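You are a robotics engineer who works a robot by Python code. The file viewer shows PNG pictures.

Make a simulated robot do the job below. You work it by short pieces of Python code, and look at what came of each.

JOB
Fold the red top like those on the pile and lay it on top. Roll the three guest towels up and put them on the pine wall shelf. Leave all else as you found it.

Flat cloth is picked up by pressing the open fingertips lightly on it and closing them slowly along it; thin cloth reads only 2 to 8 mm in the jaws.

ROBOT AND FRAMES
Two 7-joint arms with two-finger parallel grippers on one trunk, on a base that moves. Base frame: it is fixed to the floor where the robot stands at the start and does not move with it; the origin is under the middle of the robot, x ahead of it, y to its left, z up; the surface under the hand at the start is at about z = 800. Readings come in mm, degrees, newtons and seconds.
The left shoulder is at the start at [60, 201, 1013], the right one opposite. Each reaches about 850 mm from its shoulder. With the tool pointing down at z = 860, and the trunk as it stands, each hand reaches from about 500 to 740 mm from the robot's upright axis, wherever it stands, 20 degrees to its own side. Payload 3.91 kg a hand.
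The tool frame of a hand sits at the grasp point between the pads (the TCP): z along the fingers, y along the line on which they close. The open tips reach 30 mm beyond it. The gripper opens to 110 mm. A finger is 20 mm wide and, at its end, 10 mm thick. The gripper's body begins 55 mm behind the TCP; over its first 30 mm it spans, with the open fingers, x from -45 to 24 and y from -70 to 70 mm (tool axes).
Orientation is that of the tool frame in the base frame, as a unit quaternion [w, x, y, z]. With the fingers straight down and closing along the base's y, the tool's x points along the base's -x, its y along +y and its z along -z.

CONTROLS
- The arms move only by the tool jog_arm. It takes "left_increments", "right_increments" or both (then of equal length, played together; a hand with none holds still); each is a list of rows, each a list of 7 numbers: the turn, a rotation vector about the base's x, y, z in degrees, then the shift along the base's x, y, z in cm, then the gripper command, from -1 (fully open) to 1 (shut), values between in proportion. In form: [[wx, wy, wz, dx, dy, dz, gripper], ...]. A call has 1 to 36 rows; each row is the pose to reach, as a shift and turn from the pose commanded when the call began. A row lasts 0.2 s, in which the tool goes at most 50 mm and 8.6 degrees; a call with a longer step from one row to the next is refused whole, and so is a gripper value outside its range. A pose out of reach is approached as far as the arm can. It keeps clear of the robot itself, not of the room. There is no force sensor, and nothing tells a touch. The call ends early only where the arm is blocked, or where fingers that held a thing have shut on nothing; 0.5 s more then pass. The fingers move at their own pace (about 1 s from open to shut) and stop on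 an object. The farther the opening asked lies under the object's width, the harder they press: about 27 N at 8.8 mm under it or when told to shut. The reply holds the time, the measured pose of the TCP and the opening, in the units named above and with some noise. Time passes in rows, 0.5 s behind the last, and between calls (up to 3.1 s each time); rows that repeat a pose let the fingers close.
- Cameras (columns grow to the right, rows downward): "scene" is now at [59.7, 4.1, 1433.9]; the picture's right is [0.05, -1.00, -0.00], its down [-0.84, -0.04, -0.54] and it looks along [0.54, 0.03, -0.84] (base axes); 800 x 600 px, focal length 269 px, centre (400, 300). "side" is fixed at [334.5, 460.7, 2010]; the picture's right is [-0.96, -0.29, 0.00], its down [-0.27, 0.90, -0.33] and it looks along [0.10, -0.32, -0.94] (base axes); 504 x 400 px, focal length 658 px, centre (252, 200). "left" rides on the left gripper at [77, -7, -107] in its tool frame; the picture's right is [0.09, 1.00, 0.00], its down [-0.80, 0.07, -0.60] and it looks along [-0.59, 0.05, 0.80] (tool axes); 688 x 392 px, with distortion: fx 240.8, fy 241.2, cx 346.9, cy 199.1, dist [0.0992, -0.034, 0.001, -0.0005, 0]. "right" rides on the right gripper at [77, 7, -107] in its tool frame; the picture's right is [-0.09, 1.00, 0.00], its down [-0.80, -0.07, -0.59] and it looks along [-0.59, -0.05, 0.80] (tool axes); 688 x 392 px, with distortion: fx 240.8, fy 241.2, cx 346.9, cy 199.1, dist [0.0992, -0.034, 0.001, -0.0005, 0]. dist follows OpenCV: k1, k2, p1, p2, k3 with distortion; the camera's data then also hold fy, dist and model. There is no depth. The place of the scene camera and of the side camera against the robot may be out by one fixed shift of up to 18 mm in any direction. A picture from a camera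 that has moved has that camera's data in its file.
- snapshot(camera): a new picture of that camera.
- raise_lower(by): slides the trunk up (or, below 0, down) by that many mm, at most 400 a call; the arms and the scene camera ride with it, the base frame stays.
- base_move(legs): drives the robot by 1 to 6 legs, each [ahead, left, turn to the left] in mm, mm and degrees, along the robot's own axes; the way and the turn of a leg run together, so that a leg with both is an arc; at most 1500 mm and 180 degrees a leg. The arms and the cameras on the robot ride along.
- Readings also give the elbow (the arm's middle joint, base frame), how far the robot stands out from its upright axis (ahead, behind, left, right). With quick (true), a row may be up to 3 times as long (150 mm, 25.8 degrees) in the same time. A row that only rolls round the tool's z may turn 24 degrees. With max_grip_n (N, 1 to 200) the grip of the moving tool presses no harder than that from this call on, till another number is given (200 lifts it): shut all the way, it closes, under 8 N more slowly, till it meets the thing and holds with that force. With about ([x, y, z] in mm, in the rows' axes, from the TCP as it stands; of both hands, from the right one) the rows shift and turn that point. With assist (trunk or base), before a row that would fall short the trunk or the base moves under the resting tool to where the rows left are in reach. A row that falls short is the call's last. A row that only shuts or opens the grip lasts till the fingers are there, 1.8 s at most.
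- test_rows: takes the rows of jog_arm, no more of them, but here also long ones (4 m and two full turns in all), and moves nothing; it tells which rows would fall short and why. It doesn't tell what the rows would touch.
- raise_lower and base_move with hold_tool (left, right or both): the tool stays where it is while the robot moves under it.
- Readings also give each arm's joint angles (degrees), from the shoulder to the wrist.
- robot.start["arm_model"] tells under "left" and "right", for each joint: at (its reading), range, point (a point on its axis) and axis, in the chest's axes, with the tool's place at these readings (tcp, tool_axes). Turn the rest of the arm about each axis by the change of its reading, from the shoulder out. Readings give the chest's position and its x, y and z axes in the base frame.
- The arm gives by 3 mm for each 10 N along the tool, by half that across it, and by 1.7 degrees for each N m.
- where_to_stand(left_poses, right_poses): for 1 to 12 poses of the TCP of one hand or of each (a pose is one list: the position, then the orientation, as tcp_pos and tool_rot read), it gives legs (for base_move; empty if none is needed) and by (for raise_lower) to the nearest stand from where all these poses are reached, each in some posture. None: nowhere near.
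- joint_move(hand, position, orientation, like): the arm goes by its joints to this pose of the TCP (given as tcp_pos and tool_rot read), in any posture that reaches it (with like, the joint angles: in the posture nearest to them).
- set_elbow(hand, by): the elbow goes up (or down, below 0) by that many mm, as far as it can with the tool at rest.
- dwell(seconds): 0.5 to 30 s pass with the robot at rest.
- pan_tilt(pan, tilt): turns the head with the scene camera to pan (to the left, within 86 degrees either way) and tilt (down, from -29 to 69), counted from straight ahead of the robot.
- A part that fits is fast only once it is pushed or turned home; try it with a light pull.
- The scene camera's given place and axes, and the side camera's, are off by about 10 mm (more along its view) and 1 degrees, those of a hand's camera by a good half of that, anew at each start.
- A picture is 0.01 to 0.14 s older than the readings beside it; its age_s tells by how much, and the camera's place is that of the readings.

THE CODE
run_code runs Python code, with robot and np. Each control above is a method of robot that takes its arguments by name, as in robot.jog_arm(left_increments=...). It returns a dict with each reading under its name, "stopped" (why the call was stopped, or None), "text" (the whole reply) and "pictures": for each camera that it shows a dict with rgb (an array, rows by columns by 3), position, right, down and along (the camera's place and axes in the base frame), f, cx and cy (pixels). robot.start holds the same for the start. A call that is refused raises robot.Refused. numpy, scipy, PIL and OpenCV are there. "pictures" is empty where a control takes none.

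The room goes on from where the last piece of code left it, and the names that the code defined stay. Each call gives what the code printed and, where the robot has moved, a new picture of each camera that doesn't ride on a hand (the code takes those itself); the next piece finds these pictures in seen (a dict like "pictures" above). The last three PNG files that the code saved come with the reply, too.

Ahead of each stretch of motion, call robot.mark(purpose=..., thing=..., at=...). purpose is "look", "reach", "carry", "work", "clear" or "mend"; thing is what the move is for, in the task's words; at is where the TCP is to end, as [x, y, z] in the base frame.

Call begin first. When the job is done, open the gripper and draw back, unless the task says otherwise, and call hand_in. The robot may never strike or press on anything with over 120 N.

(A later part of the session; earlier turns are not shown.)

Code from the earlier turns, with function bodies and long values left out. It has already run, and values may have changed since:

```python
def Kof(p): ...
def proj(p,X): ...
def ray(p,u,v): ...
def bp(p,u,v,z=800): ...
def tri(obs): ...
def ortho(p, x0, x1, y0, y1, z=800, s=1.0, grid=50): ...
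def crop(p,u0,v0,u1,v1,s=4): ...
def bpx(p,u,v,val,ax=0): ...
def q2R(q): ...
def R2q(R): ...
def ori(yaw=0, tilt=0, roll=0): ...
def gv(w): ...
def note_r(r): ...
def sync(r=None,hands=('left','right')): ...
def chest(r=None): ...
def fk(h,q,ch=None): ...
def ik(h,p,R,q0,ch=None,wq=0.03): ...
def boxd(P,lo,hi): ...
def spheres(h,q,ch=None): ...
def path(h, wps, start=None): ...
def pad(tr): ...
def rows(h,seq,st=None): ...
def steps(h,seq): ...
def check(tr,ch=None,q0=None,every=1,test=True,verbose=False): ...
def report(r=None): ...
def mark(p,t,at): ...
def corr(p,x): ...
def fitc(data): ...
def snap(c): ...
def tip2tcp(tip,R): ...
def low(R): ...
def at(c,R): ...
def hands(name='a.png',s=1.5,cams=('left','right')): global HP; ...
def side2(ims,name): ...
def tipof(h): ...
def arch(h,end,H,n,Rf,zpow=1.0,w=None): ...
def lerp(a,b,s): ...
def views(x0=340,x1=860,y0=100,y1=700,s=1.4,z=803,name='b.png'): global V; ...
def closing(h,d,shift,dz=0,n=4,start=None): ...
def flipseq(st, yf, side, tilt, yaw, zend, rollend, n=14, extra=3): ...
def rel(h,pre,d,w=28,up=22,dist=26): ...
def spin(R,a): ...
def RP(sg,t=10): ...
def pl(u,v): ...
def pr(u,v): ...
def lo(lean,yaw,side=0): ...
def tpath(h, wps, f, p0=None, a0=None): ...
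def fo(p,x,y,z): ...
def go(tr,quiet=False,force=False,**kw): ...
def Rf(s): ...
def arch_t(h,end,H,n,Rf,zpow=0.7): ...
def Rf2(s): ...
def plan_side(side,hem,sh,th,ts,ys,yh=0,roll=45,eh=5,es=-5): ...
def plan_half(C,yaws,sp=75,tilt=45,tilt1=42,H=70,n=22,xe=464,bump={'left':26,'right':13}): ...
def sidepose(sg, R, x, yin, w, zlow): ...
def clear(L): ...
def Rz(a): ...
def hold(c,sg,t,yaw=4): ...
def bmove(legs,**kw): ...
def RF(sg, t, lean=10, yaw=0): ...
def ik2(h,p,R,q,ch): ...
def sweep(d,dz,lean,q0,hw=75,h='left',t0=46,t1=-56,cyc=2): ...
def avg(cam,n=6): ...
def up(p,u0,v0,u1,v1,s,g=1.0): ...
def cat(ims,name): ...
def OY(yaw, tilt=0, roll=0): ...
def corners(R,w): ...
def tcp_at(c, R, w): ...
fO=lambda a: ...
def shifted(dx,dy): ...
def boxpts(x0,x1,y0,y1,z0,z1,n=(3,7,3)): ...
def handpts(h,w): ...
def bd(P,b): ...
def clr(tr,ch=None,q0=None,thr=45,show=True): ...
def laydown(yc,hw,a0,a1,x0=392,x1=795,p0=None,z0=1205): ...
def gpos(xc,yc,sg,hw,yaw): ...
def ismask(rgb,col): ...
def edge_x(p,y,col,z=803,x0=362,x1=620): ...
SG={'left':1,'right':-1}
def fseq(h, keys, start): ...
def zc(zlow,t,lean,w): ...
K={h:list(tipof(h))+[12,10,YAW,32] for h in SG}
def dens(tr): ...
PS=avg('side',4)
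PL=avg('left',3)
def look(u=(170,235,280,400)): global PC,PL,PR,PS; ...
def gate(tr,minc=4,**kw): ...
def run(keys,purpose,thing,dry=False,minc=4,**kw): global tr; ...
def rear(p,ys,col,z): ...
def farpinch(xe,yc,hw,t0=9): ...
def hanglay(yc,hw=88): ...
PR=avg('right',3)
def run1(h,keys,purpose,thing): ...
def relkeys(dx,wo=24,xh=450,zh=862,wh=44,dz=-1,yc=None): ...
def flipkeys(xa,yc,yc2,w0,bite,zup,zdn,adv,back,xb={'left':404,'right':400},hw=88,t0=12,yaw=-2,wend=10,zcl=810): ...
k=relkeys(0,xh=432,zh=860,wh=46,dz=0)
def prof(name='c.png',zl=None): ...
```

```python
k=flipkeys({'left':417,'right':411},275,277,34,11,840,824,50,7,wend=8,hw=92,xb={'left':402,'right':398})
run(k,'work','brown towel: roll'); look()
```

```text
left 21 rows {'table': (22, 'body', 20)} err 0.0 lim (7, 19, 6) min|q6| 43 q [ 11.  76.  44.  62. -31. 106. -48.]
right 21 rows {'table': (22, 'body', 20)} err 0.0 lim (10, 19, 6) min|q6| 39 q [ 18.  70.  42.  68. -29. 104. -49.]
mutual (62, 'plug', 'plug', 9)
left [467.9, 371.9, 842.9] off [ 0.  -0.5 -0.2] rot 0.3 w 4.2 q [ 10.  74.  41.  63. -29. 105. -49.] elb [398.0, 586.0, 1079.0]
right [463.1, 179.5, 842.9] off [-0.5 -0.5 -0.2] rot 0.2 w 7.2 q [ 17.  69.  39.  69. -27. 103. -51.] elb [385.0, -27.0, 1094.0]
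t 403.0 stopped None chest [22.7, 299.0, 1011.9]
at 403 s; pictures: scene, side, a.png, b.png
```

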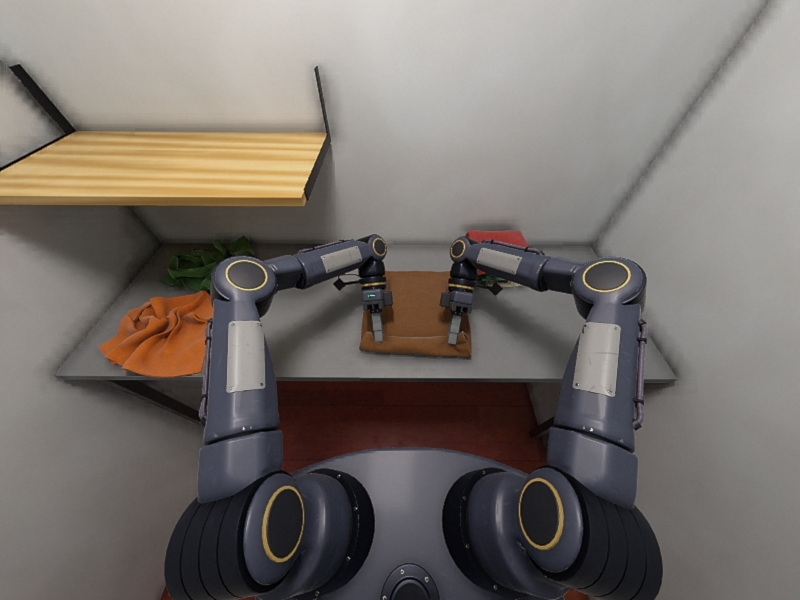

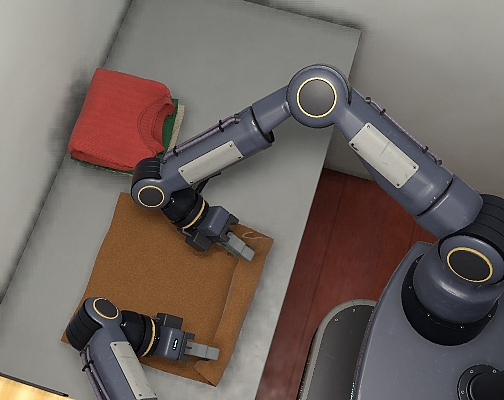

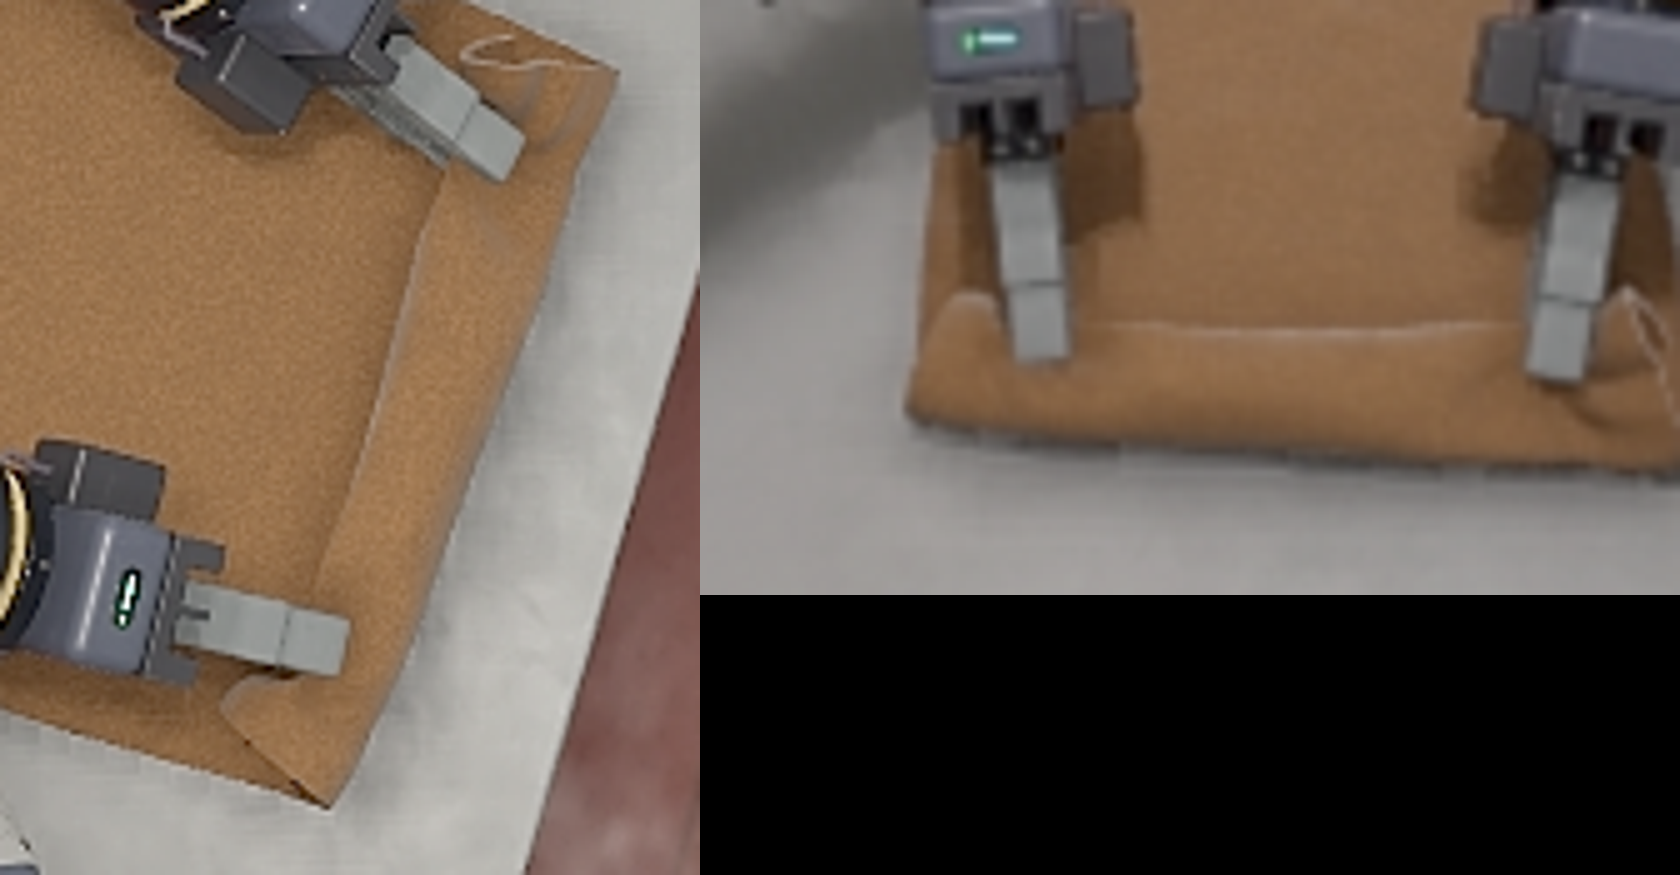

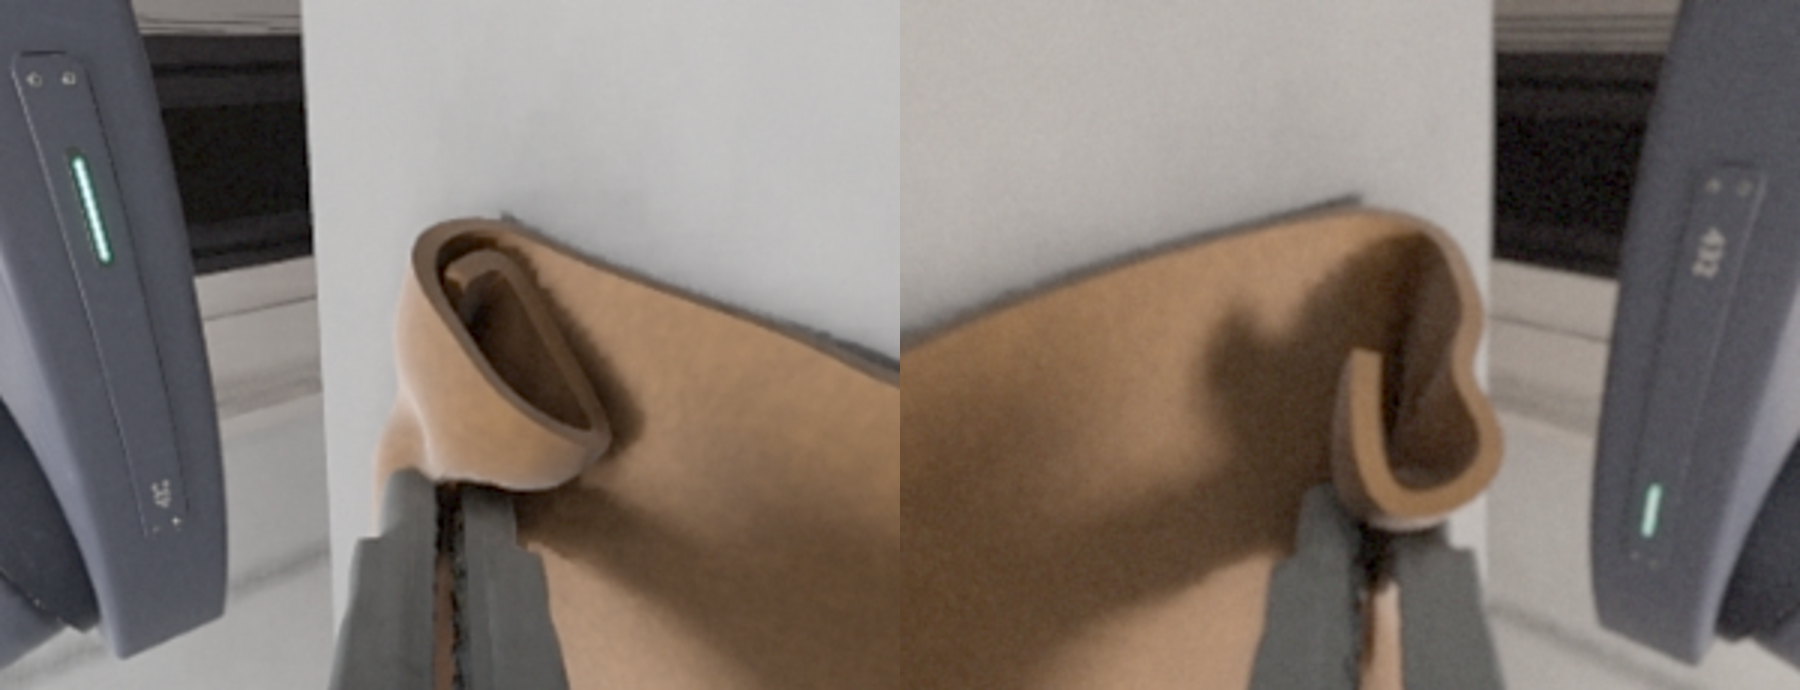

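```python
k=relkeys({'left':5,'right':7},xh=432,zh=862,wh=48,dz=0)
run(k,'work','brown towel: roll'); look()
print(rear(PL,(410,385,367,350),'brown',814),rear(PR,(210,191,170,145),'brown',814))
def faredge(col='brown',ys=(380,330,280,230,180)):
    m=ismask(PS['rgb'],col); out=[]
    for y in ys:
        xs=np.arange(850,420,-1.); U=np.array([proj(PS,np.array([x,y,803.]))[:2] for x in xs]).round().astype(int)
        v=np.array([0<=u<504 and 0<=w<400 and m[w,u] for u,w in U]); c=np.convolve(v,np.ones(5),'valid')>=5
        out.append(xs[np.argmax(c)] if c.any() else None)
    return out
print(faredge())
```

```text
left 15 rows {'shelf': (17, 'fore', 6), 'table': (22, 'body', 0)} err 0.0 lim (8, 3, 6) min|q6| 37 q [ 20.  34.  46. 123. -63.  37. -25.]
right 15 rows {'table': (22, 'body', 0)} err 0.0 lim (10, 3, 6) min|q6| 33 q [ 28.  27.  45. 126. -58.  33. -31.]
mutual (75, 'plug', 'plug', 10)
left [425.0, 376.3, 889.6] off [ 0.3 -0.2 -0.5] rot 0.4 w 48.3 q [ 20.  34.  47. 123. -63.  37. -25.] elb [253.0, 660.0, 1253.0]
right [423.5, 177.6, 889.6] off [-0.7 -0.4 -0.5] rot 0.1 w 46.4 q [ 29.  28.  46. 126. -59.  34. -30.] elb [221.0, -74.0, 1267.0]
t 406.9 stopped None chest [21.6, 299.1, 1011.6]
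[np.float64(406.5), np.float64(405.0), np.float64(403.5), np.float64(402.5)] [np.float64(396.0), np.float64(394.5), np.float64(395.0), np.float64(395.5)]
[np.float64(720.0), np.float64(714.0), np.float64(717.0), np.float64(717.0), np.float64(718.0)]
at 407 s; pictures: scene, side, a.png, b.png
```

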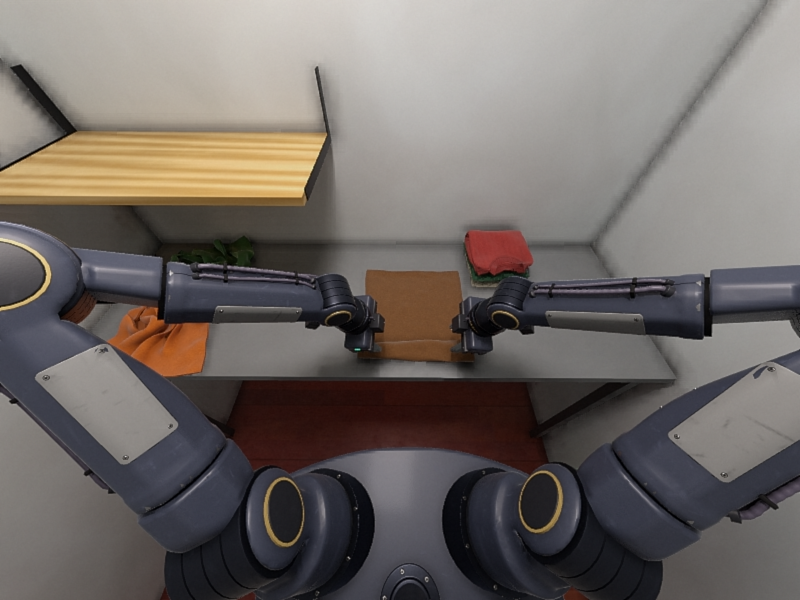

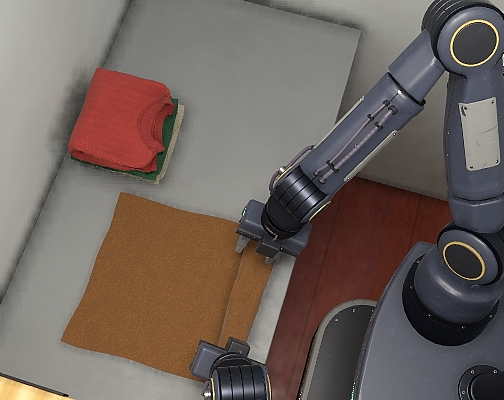

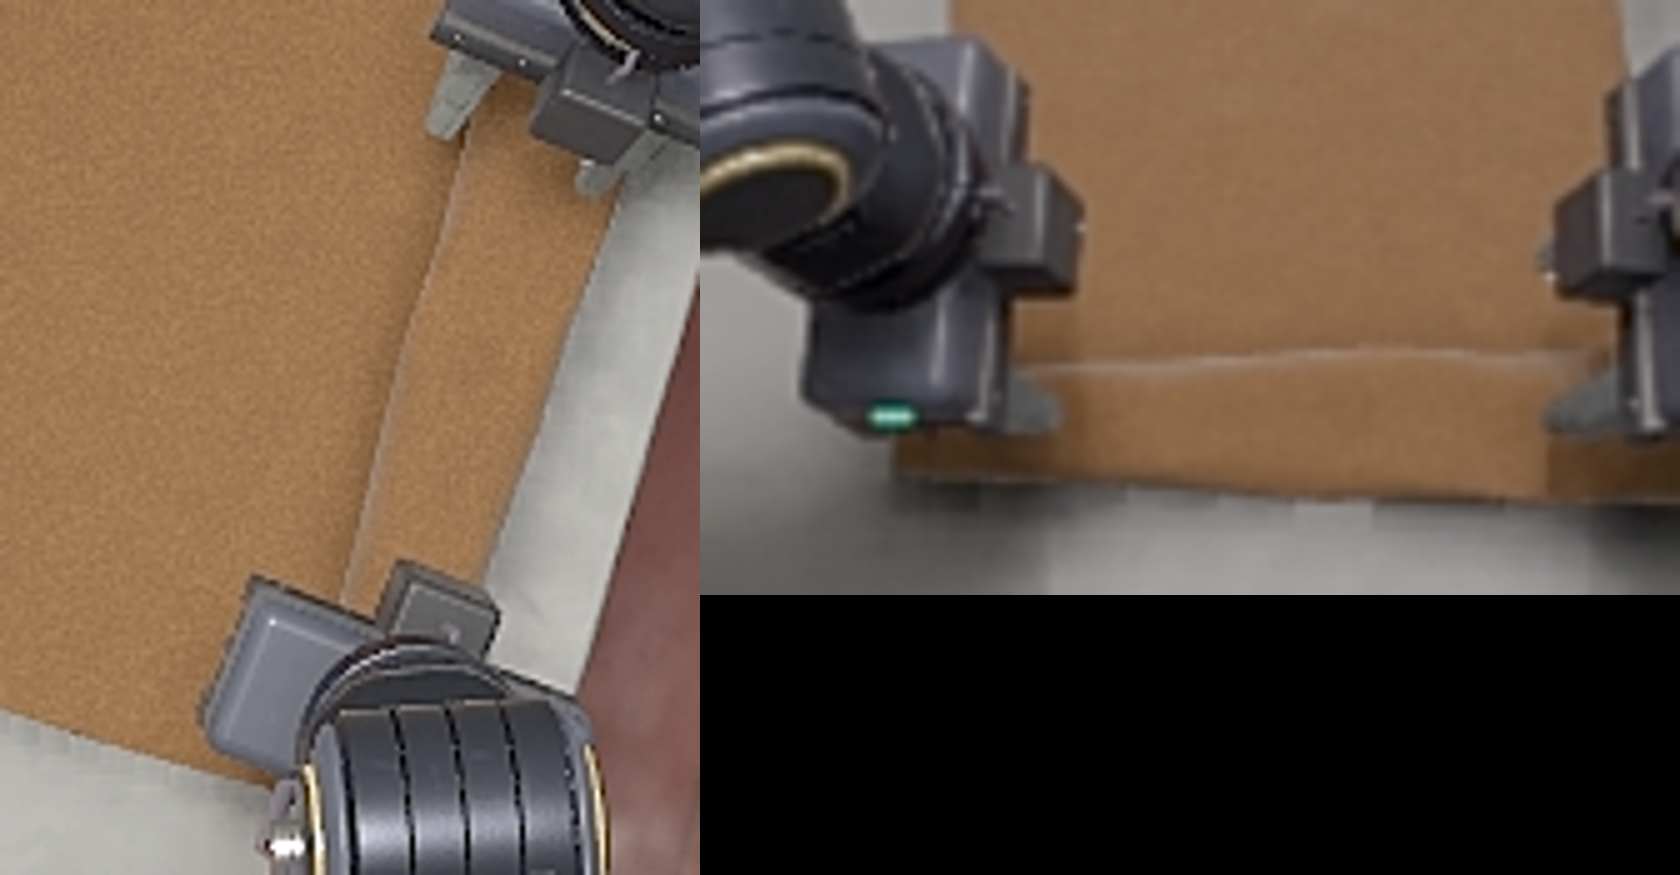

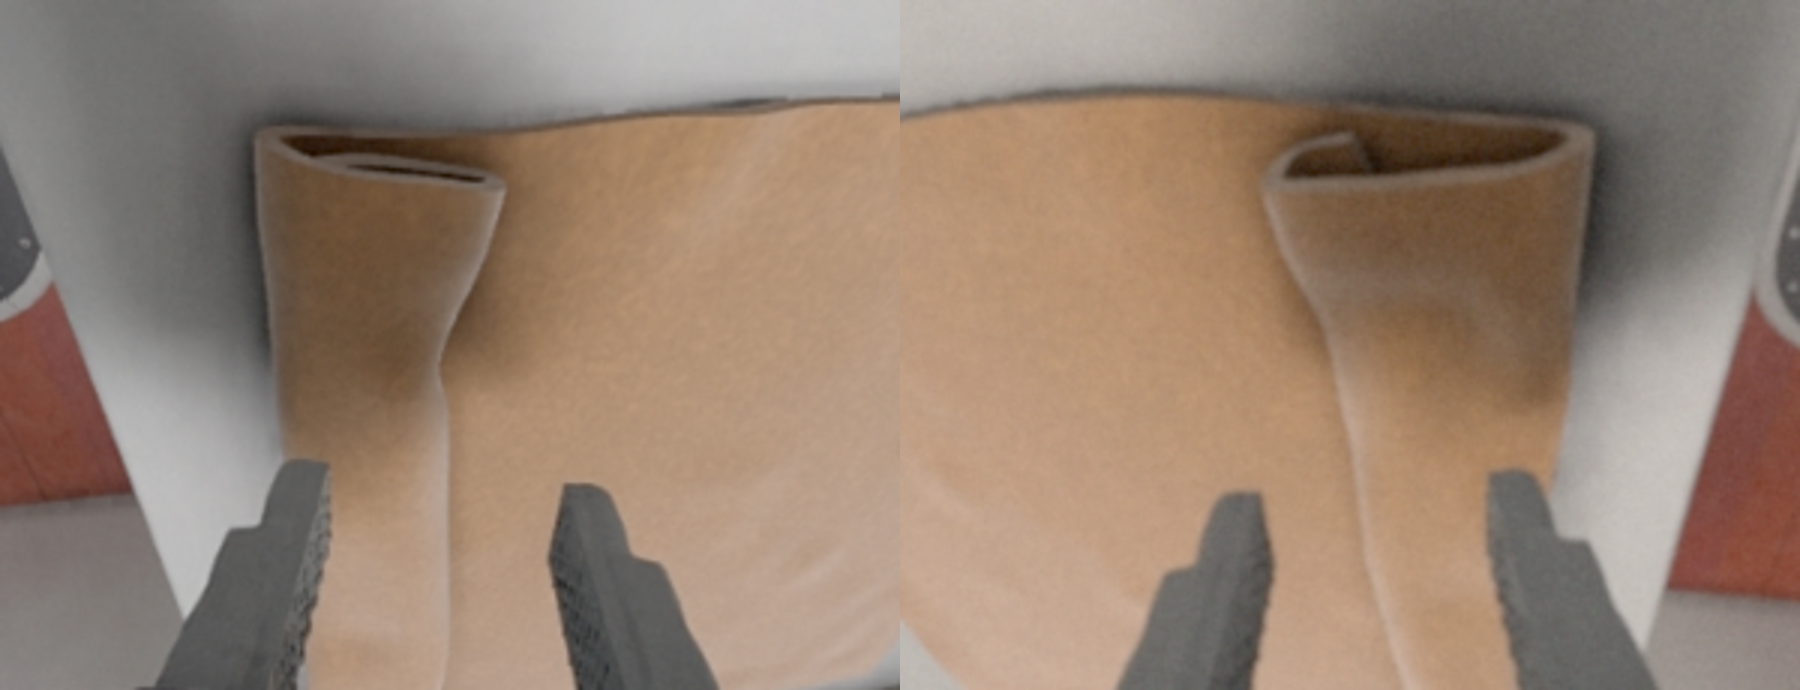

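```python
def flip2(xa,yc,yc2,w0,hB,zup,zdn,adv,back,xb={'left':402,'right':399},hw=88,yaw=-2,wend=8,ln=4):
    k={}
    for h,sg in SG.items():
        w=w0[h] if isinstance(w0,dict) else w0; y=yc+hw*sg; y2=yc2+hw*sg; X0=xb[h]
        tt=lambda ww: min(30,np.degrees(np.arcsin(min(1,hB/(ww+10)))))
        t0=tt(w); x=xa[h]-3+w/2*np.cos(np.radians(t0)); xB=x+w/2*np.cos(np.radians(t0)); z0=zc(799.5,t0,ln,w)
        wm=max(13,wend+5); t1=tt(wm); t2=tt(wend)
        c=lambda ww,t:(xB-1-ww/2*np.cos(np.radians(t)),y,zc(799.5,t,ln,ww),t,ln,yaw)
        k[h]=[(2,x,y,z0+16,t0,ln+1,yaw,w),(2,x,y,z0,t0,ln,yaw,w),(4,)+c(wm,t1)+(wm,),(1,)+c(wend,t2)+(0,),(1,)+c(wend,t2)+(0,),
              (4,X0,y2,zup,-4,6,yaw,0),(6,X0+adv,y2,zdn+2,-47,8,yaw,0),(1,X0+adv-back,y2,zdn,-50,8,yaw,0)]
    return k
k=flip2({'left':404,'right':395},275,277,{'left':32,'right':38},7.5,834,823,46,6,hw=86)
run(k,'work','brown towel: roll'); look(); print(faredge())
```

```text
left 23 rows {'table': (21, 'body', 22)} err 0.0 lim (9, 22, 6) min|q6| 42 q [ 11.  76.  45.  62. -31. 106. -47.]
right 23 rows {'table': (21, 'body', 22)} err 0.0 lim (11, 22, 6) min|q6| 38 q [ 19.  71.  44.  68. -30. 104. -48.]
mutual (45, 'plug', 'plug', 3)
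left [464.6, 365.8, 842.6] off [-0.3 -0.6  0.5] rot 0.2 w 5.3 q [  8.  74.  38.  63. -26. 104. -50.] elb [398.0, 580.0, 1086.0]
right [461.5, 185.6, 842.6] off [-0.1 -0.4  0.5] rot 0.2 w 6.8 q [ 16.  68.  37.  69. -25. 102. -51.] elb [386.0, -21.0, 1100.0]
t 412.0 stopped None chest [22.8, 299.0, 1011.6]
[np.float64(499.0), np.float64(700.0), np.float64(697.0), np.float64(693.0), np.float64(687.0)]
at 412 s; pictures: scene, side, a.png, b.png
```

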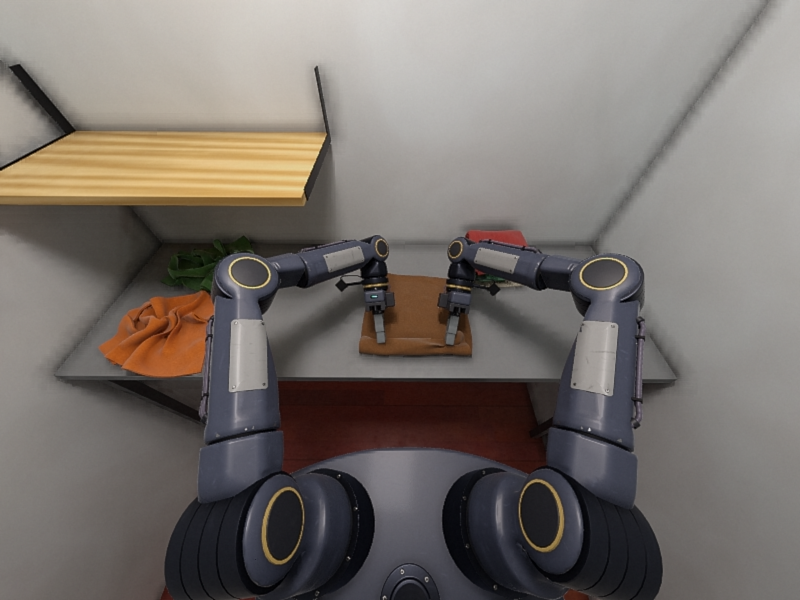

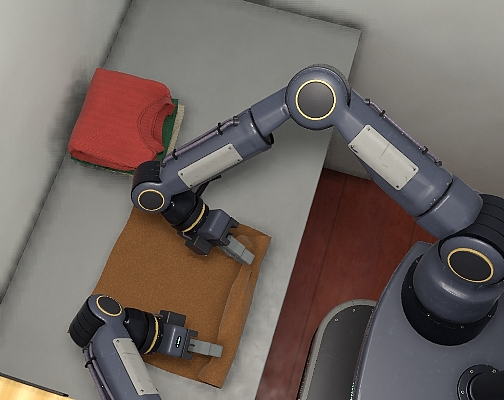

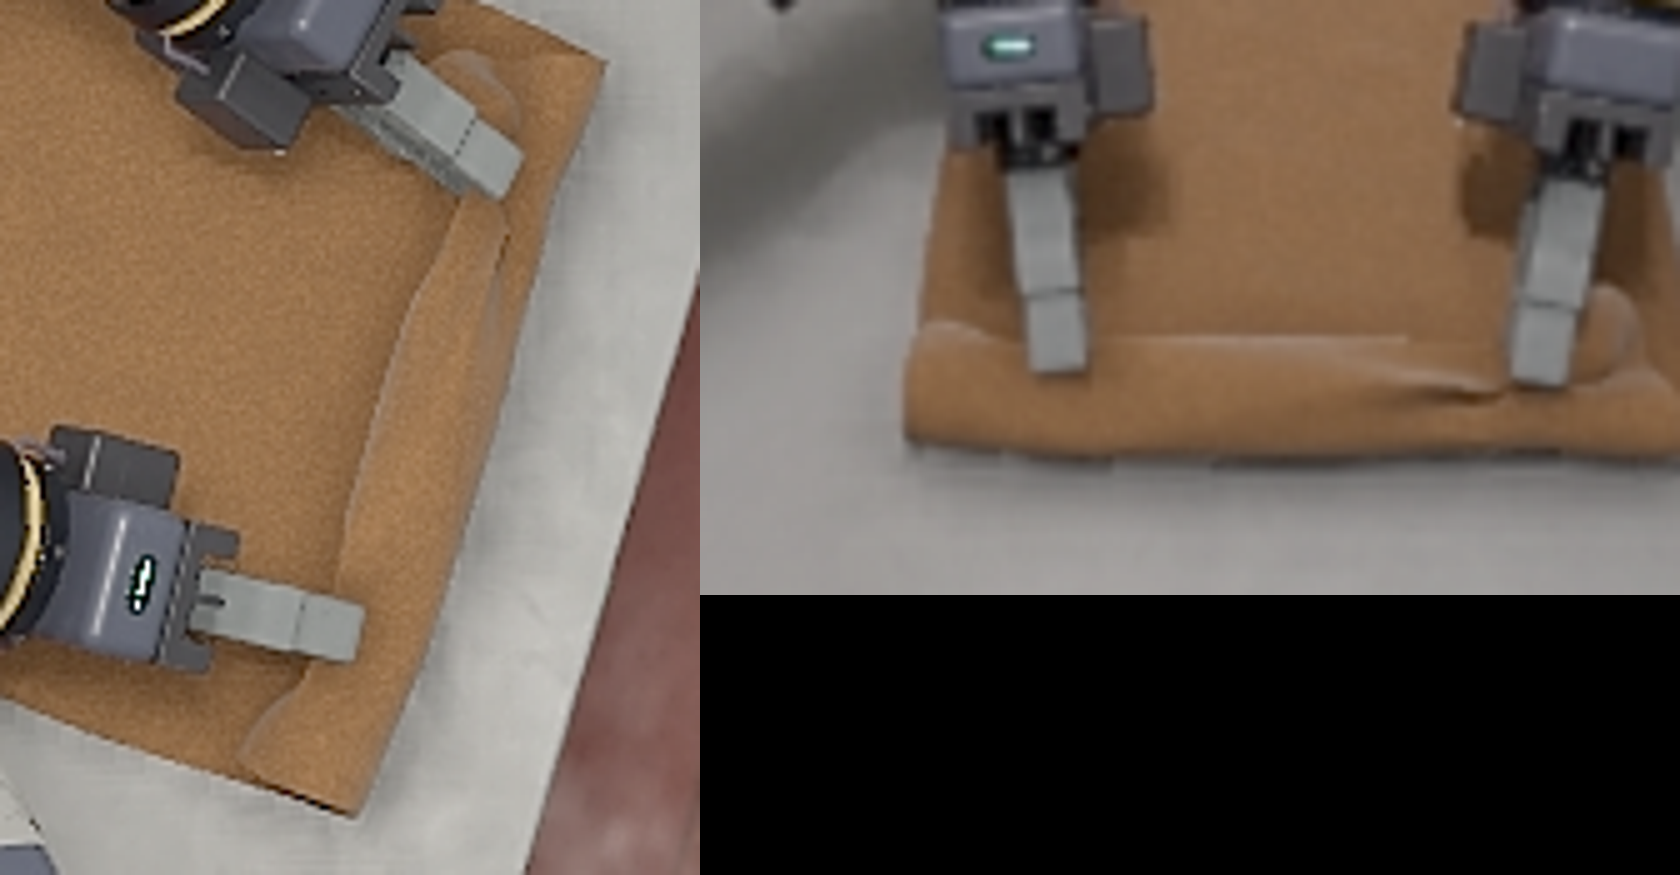

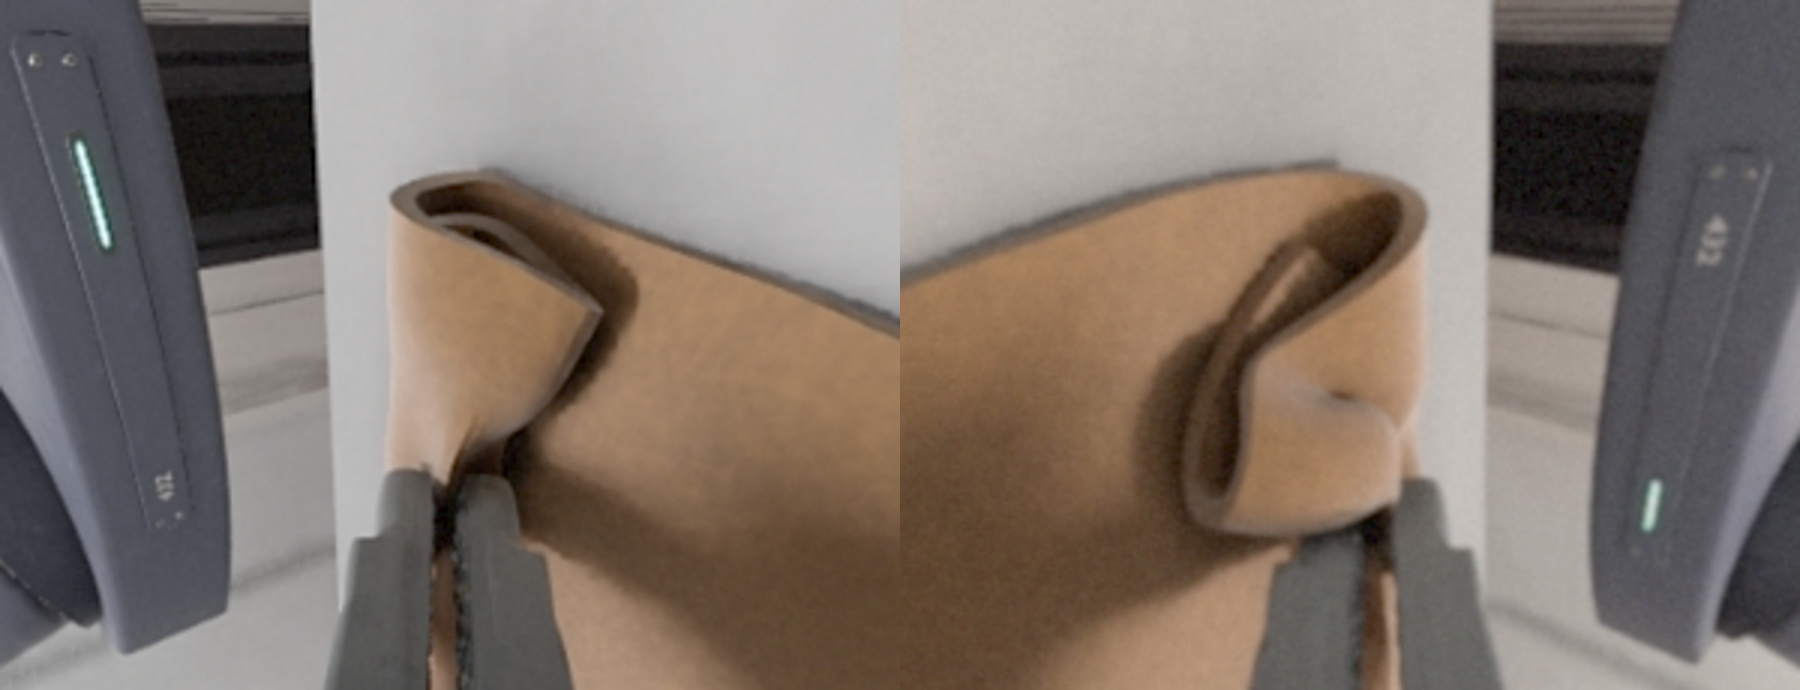

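```python
def rel2(dx,zl,wo=30,push=12,xh=440,zh=864,wh=50):
    k={}
    for h,sg in SG.items():
        x,y,z,t,ln,yw,w=K[h]; d=dx[h] if isinstance(dx,dict) else dx; x+=d
        zo=max(zl+3,zc(805.5,-46,ln,wo))
        k[h]=([(2,x,y,zl,-48,ln,yw,0)] if d else [])+[(2,x-3,y,(zl+zo)/2+1,-47,ln,yw,wo-6),(1,x-2,y,zo,-46,ln,yw,wo),(2,x+push,y,zo+2,-42,ln,yw,wo),(2,x+push+10,y,zo+20,-28,ln,yw,wo+6),(2,x+push-2,y,zh,-8,ln,yw,wh-6),(3,xh,y,zh,12,10,yw,wh)]
    return k
k=rel2({'left':17,'right':20},821)
run(k,'work','brown towel: roll'); look(); print(faredge())
print(rear(PL,(410,385,367,350),'brown',814),rear(PR,(210,191,170,145),'brown',814))
```

```text
left 16 rows {'shelf': (20, 'fore', 8), 'table': (22, 'body', 0)} err 0.0 lim (10, 1, 6) min|q6| 43 q [ 12.  35.  41. 118. -57.  43. -27.]
right 16 rows {'table': (22, 'body', 0)} err 0.0 lim (12, 0, 6) min|q6| 40 q [ 20.  29.  41. 121. -55.  40. -31.]
mutual (63, 'plug', 'plug', 12)
left [434.7, 368.5, 893.3] off [0.7 0.1 0.4] rot 0.4 w 50.2 q [ 13.  35.  42. 118. -58.  43. -27.] elb [266.0, 639.0, 1257.0]
right [433.3, 185.6, 893.3] off [-0.4 -0.4  0.4] rot 0.3 w 49.8 q [ 20.  28.  40. 121. -54.  39. -31.] elb [235.0, -53.0, 1271.9]
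t 415.6 stopped None chest [21.5, 299.2, 1011.4]
[np.float64(712.0), np.float64(700.0), np.float64(697.0), np.float64(693.0), np.float64(687.0)]
[np.float64(425.5), np.float64(424.5), np.float64(424.0), np.float64(424.0)] [np.float64(418.5), np.float64(418.5), np.float64(419.5), np.float64(415.0)]
at 416 s; pictures: scene, side, a.png, b.png
```

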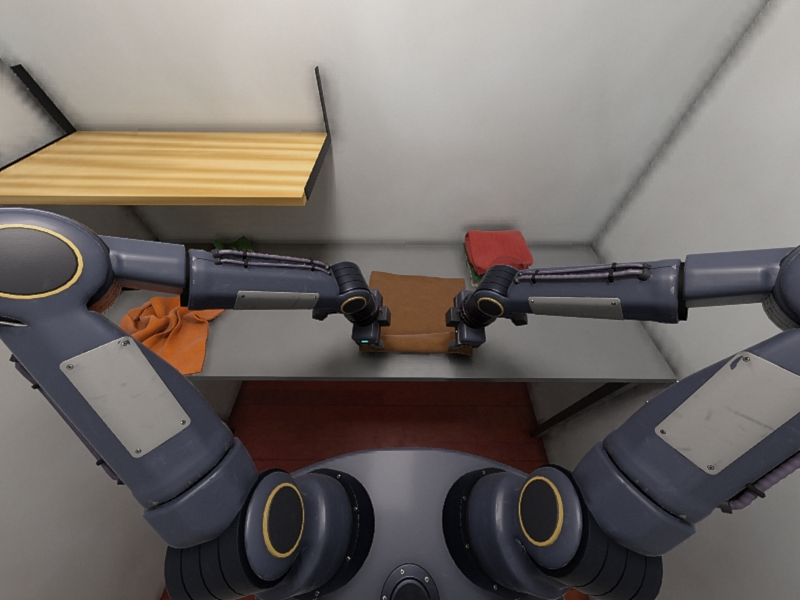

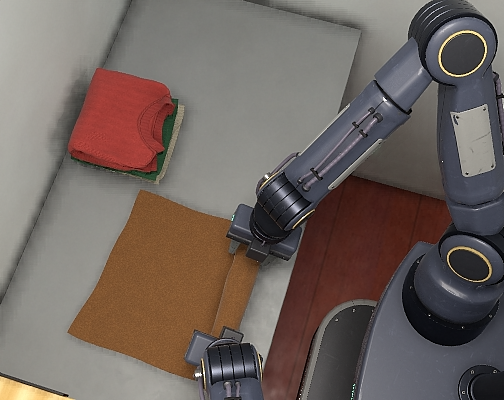

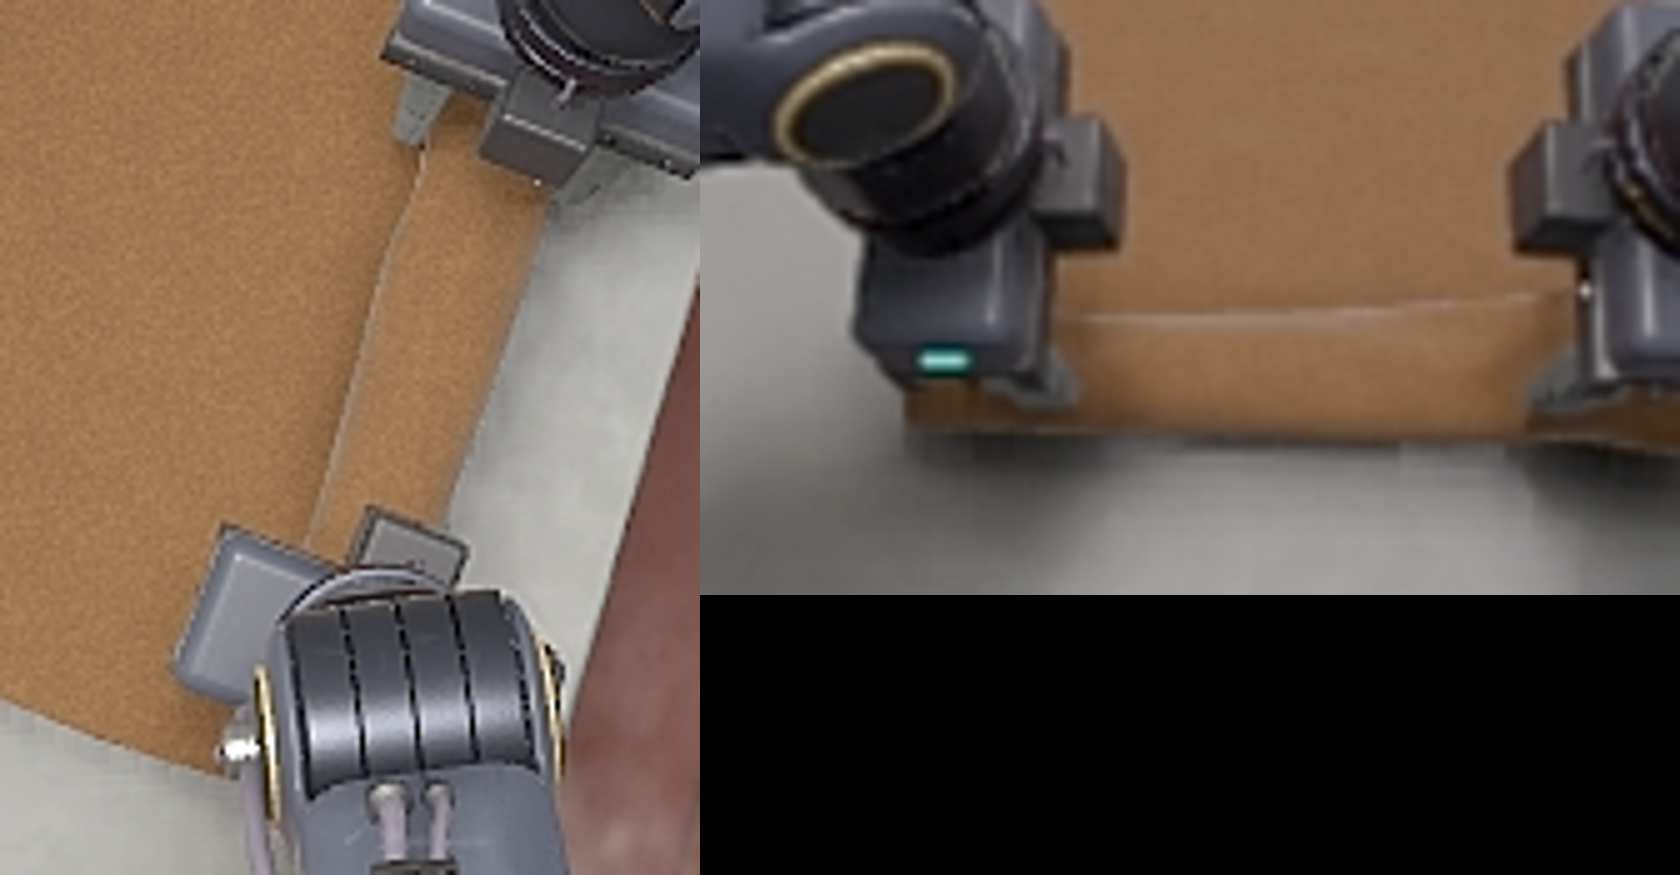

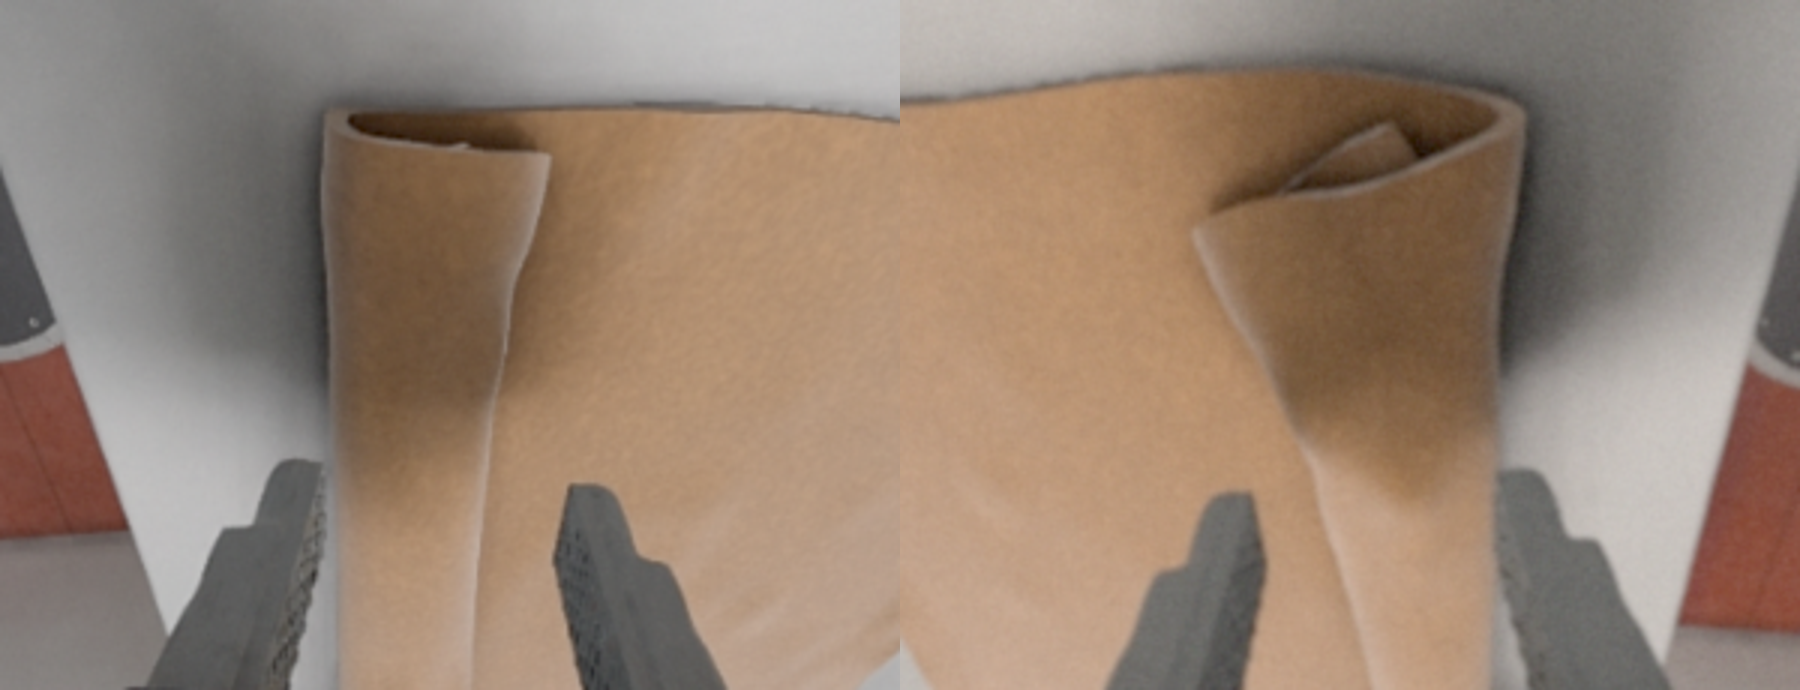

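```python
def flip3(xa,ys,w0,hB,zup,zdn,adv,xb={'left':402,'right':399},dy=0,yaw=-2,wend=8,ln=4):
    k={}; G=lambda v,h: v[h] if isinstance(v,dict) else v
    for h,sg in SG.items():
        w=G(w0,h); y=ys[h]; y2=y+dy; X0=xb[h]
        tt=lambda ww: min(26,np.degrees(np.arcsin(min(1,hB/(ww+10)))))
        t0=tt(w); x=xa[h]-3+w/2*np.cos(np.radians(t0)); xB=x+w/2*np.cos(np.radians(t0)); z0=zc(799.5,t0,ln,w)
        wm=max(13,wend+5); t1=tt(wm); t2=tt(wend)
        c=lambda ww,t:(xB-1-ww/2*np.cos(np.radians(t)),y,zc(799.5,t,ln,ww),t,ln,yaw)
        k[h]=[(2,x,y,z0+16,t0,ln+1,yaw,w),(2,x,y,z0,t0,ln,yaw,w),(4,)+c(wm,t1)+(wm,),(1,)+c(wend,t2)+(0,),(1,)+c(wend,t2)+(0,),
              (4,X0,y2,G(zup,h),-4,6,yaw,0),(5,X0+G(adv,h)*.78,y2,zdn+7,-43,8,yaw,0),(2,X0+G(adv,h),y2,zdn,-49,8,yaw,0)]
    return k
k=flip3({'left':424,'right':419},{'left':362,'right':176},{'left':34,'right':42},9,{'left':836,'right':838},823,{'left':58,'right':55},wend=9)
run(k,'work','brown towel: roll'); look(); print(faredge())
```

```text
left 25 rows {'table': (23, 'body', 24)} err 0.0 lim (7, 24, 6) min|q6| 38 q [  8.  77.  42.  57. -30. 108. -50.]
right 25 rows {'table': (23, 'body', 24)} err 0.0 lim (10, 24, 6) min|q6| 34 q [ 17.  70.  40.  65. -29. 105. -52.]
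mutual (60, 'plug', 'plug', 9)
left [482.3, 365.1, 842.6] off [-0.3 -0.3  0.1] rot 0.3 w 8.4 q [  6.  74.  36.  58. -25. 105. -53.] elb [401.0, 566.0, 1087.0]
right [475.9, 170.9, 842.5] off [-0.4 -0.1  0. ] rot 0.2 w 10.6 q [ 14.  67.  32.  66. -23. 102. -56.] elb [385.0, -14.0, 1109.0]
t 421.1 stopped None chest [22.8, 299.0, 1011.5]
[np.float64(514.0), np.float64(653.0), np.float64(646.0), np.float64(644.0), np.float64(634.0)]
at 421 s; pictures: scene, side, a.png, b.png
```

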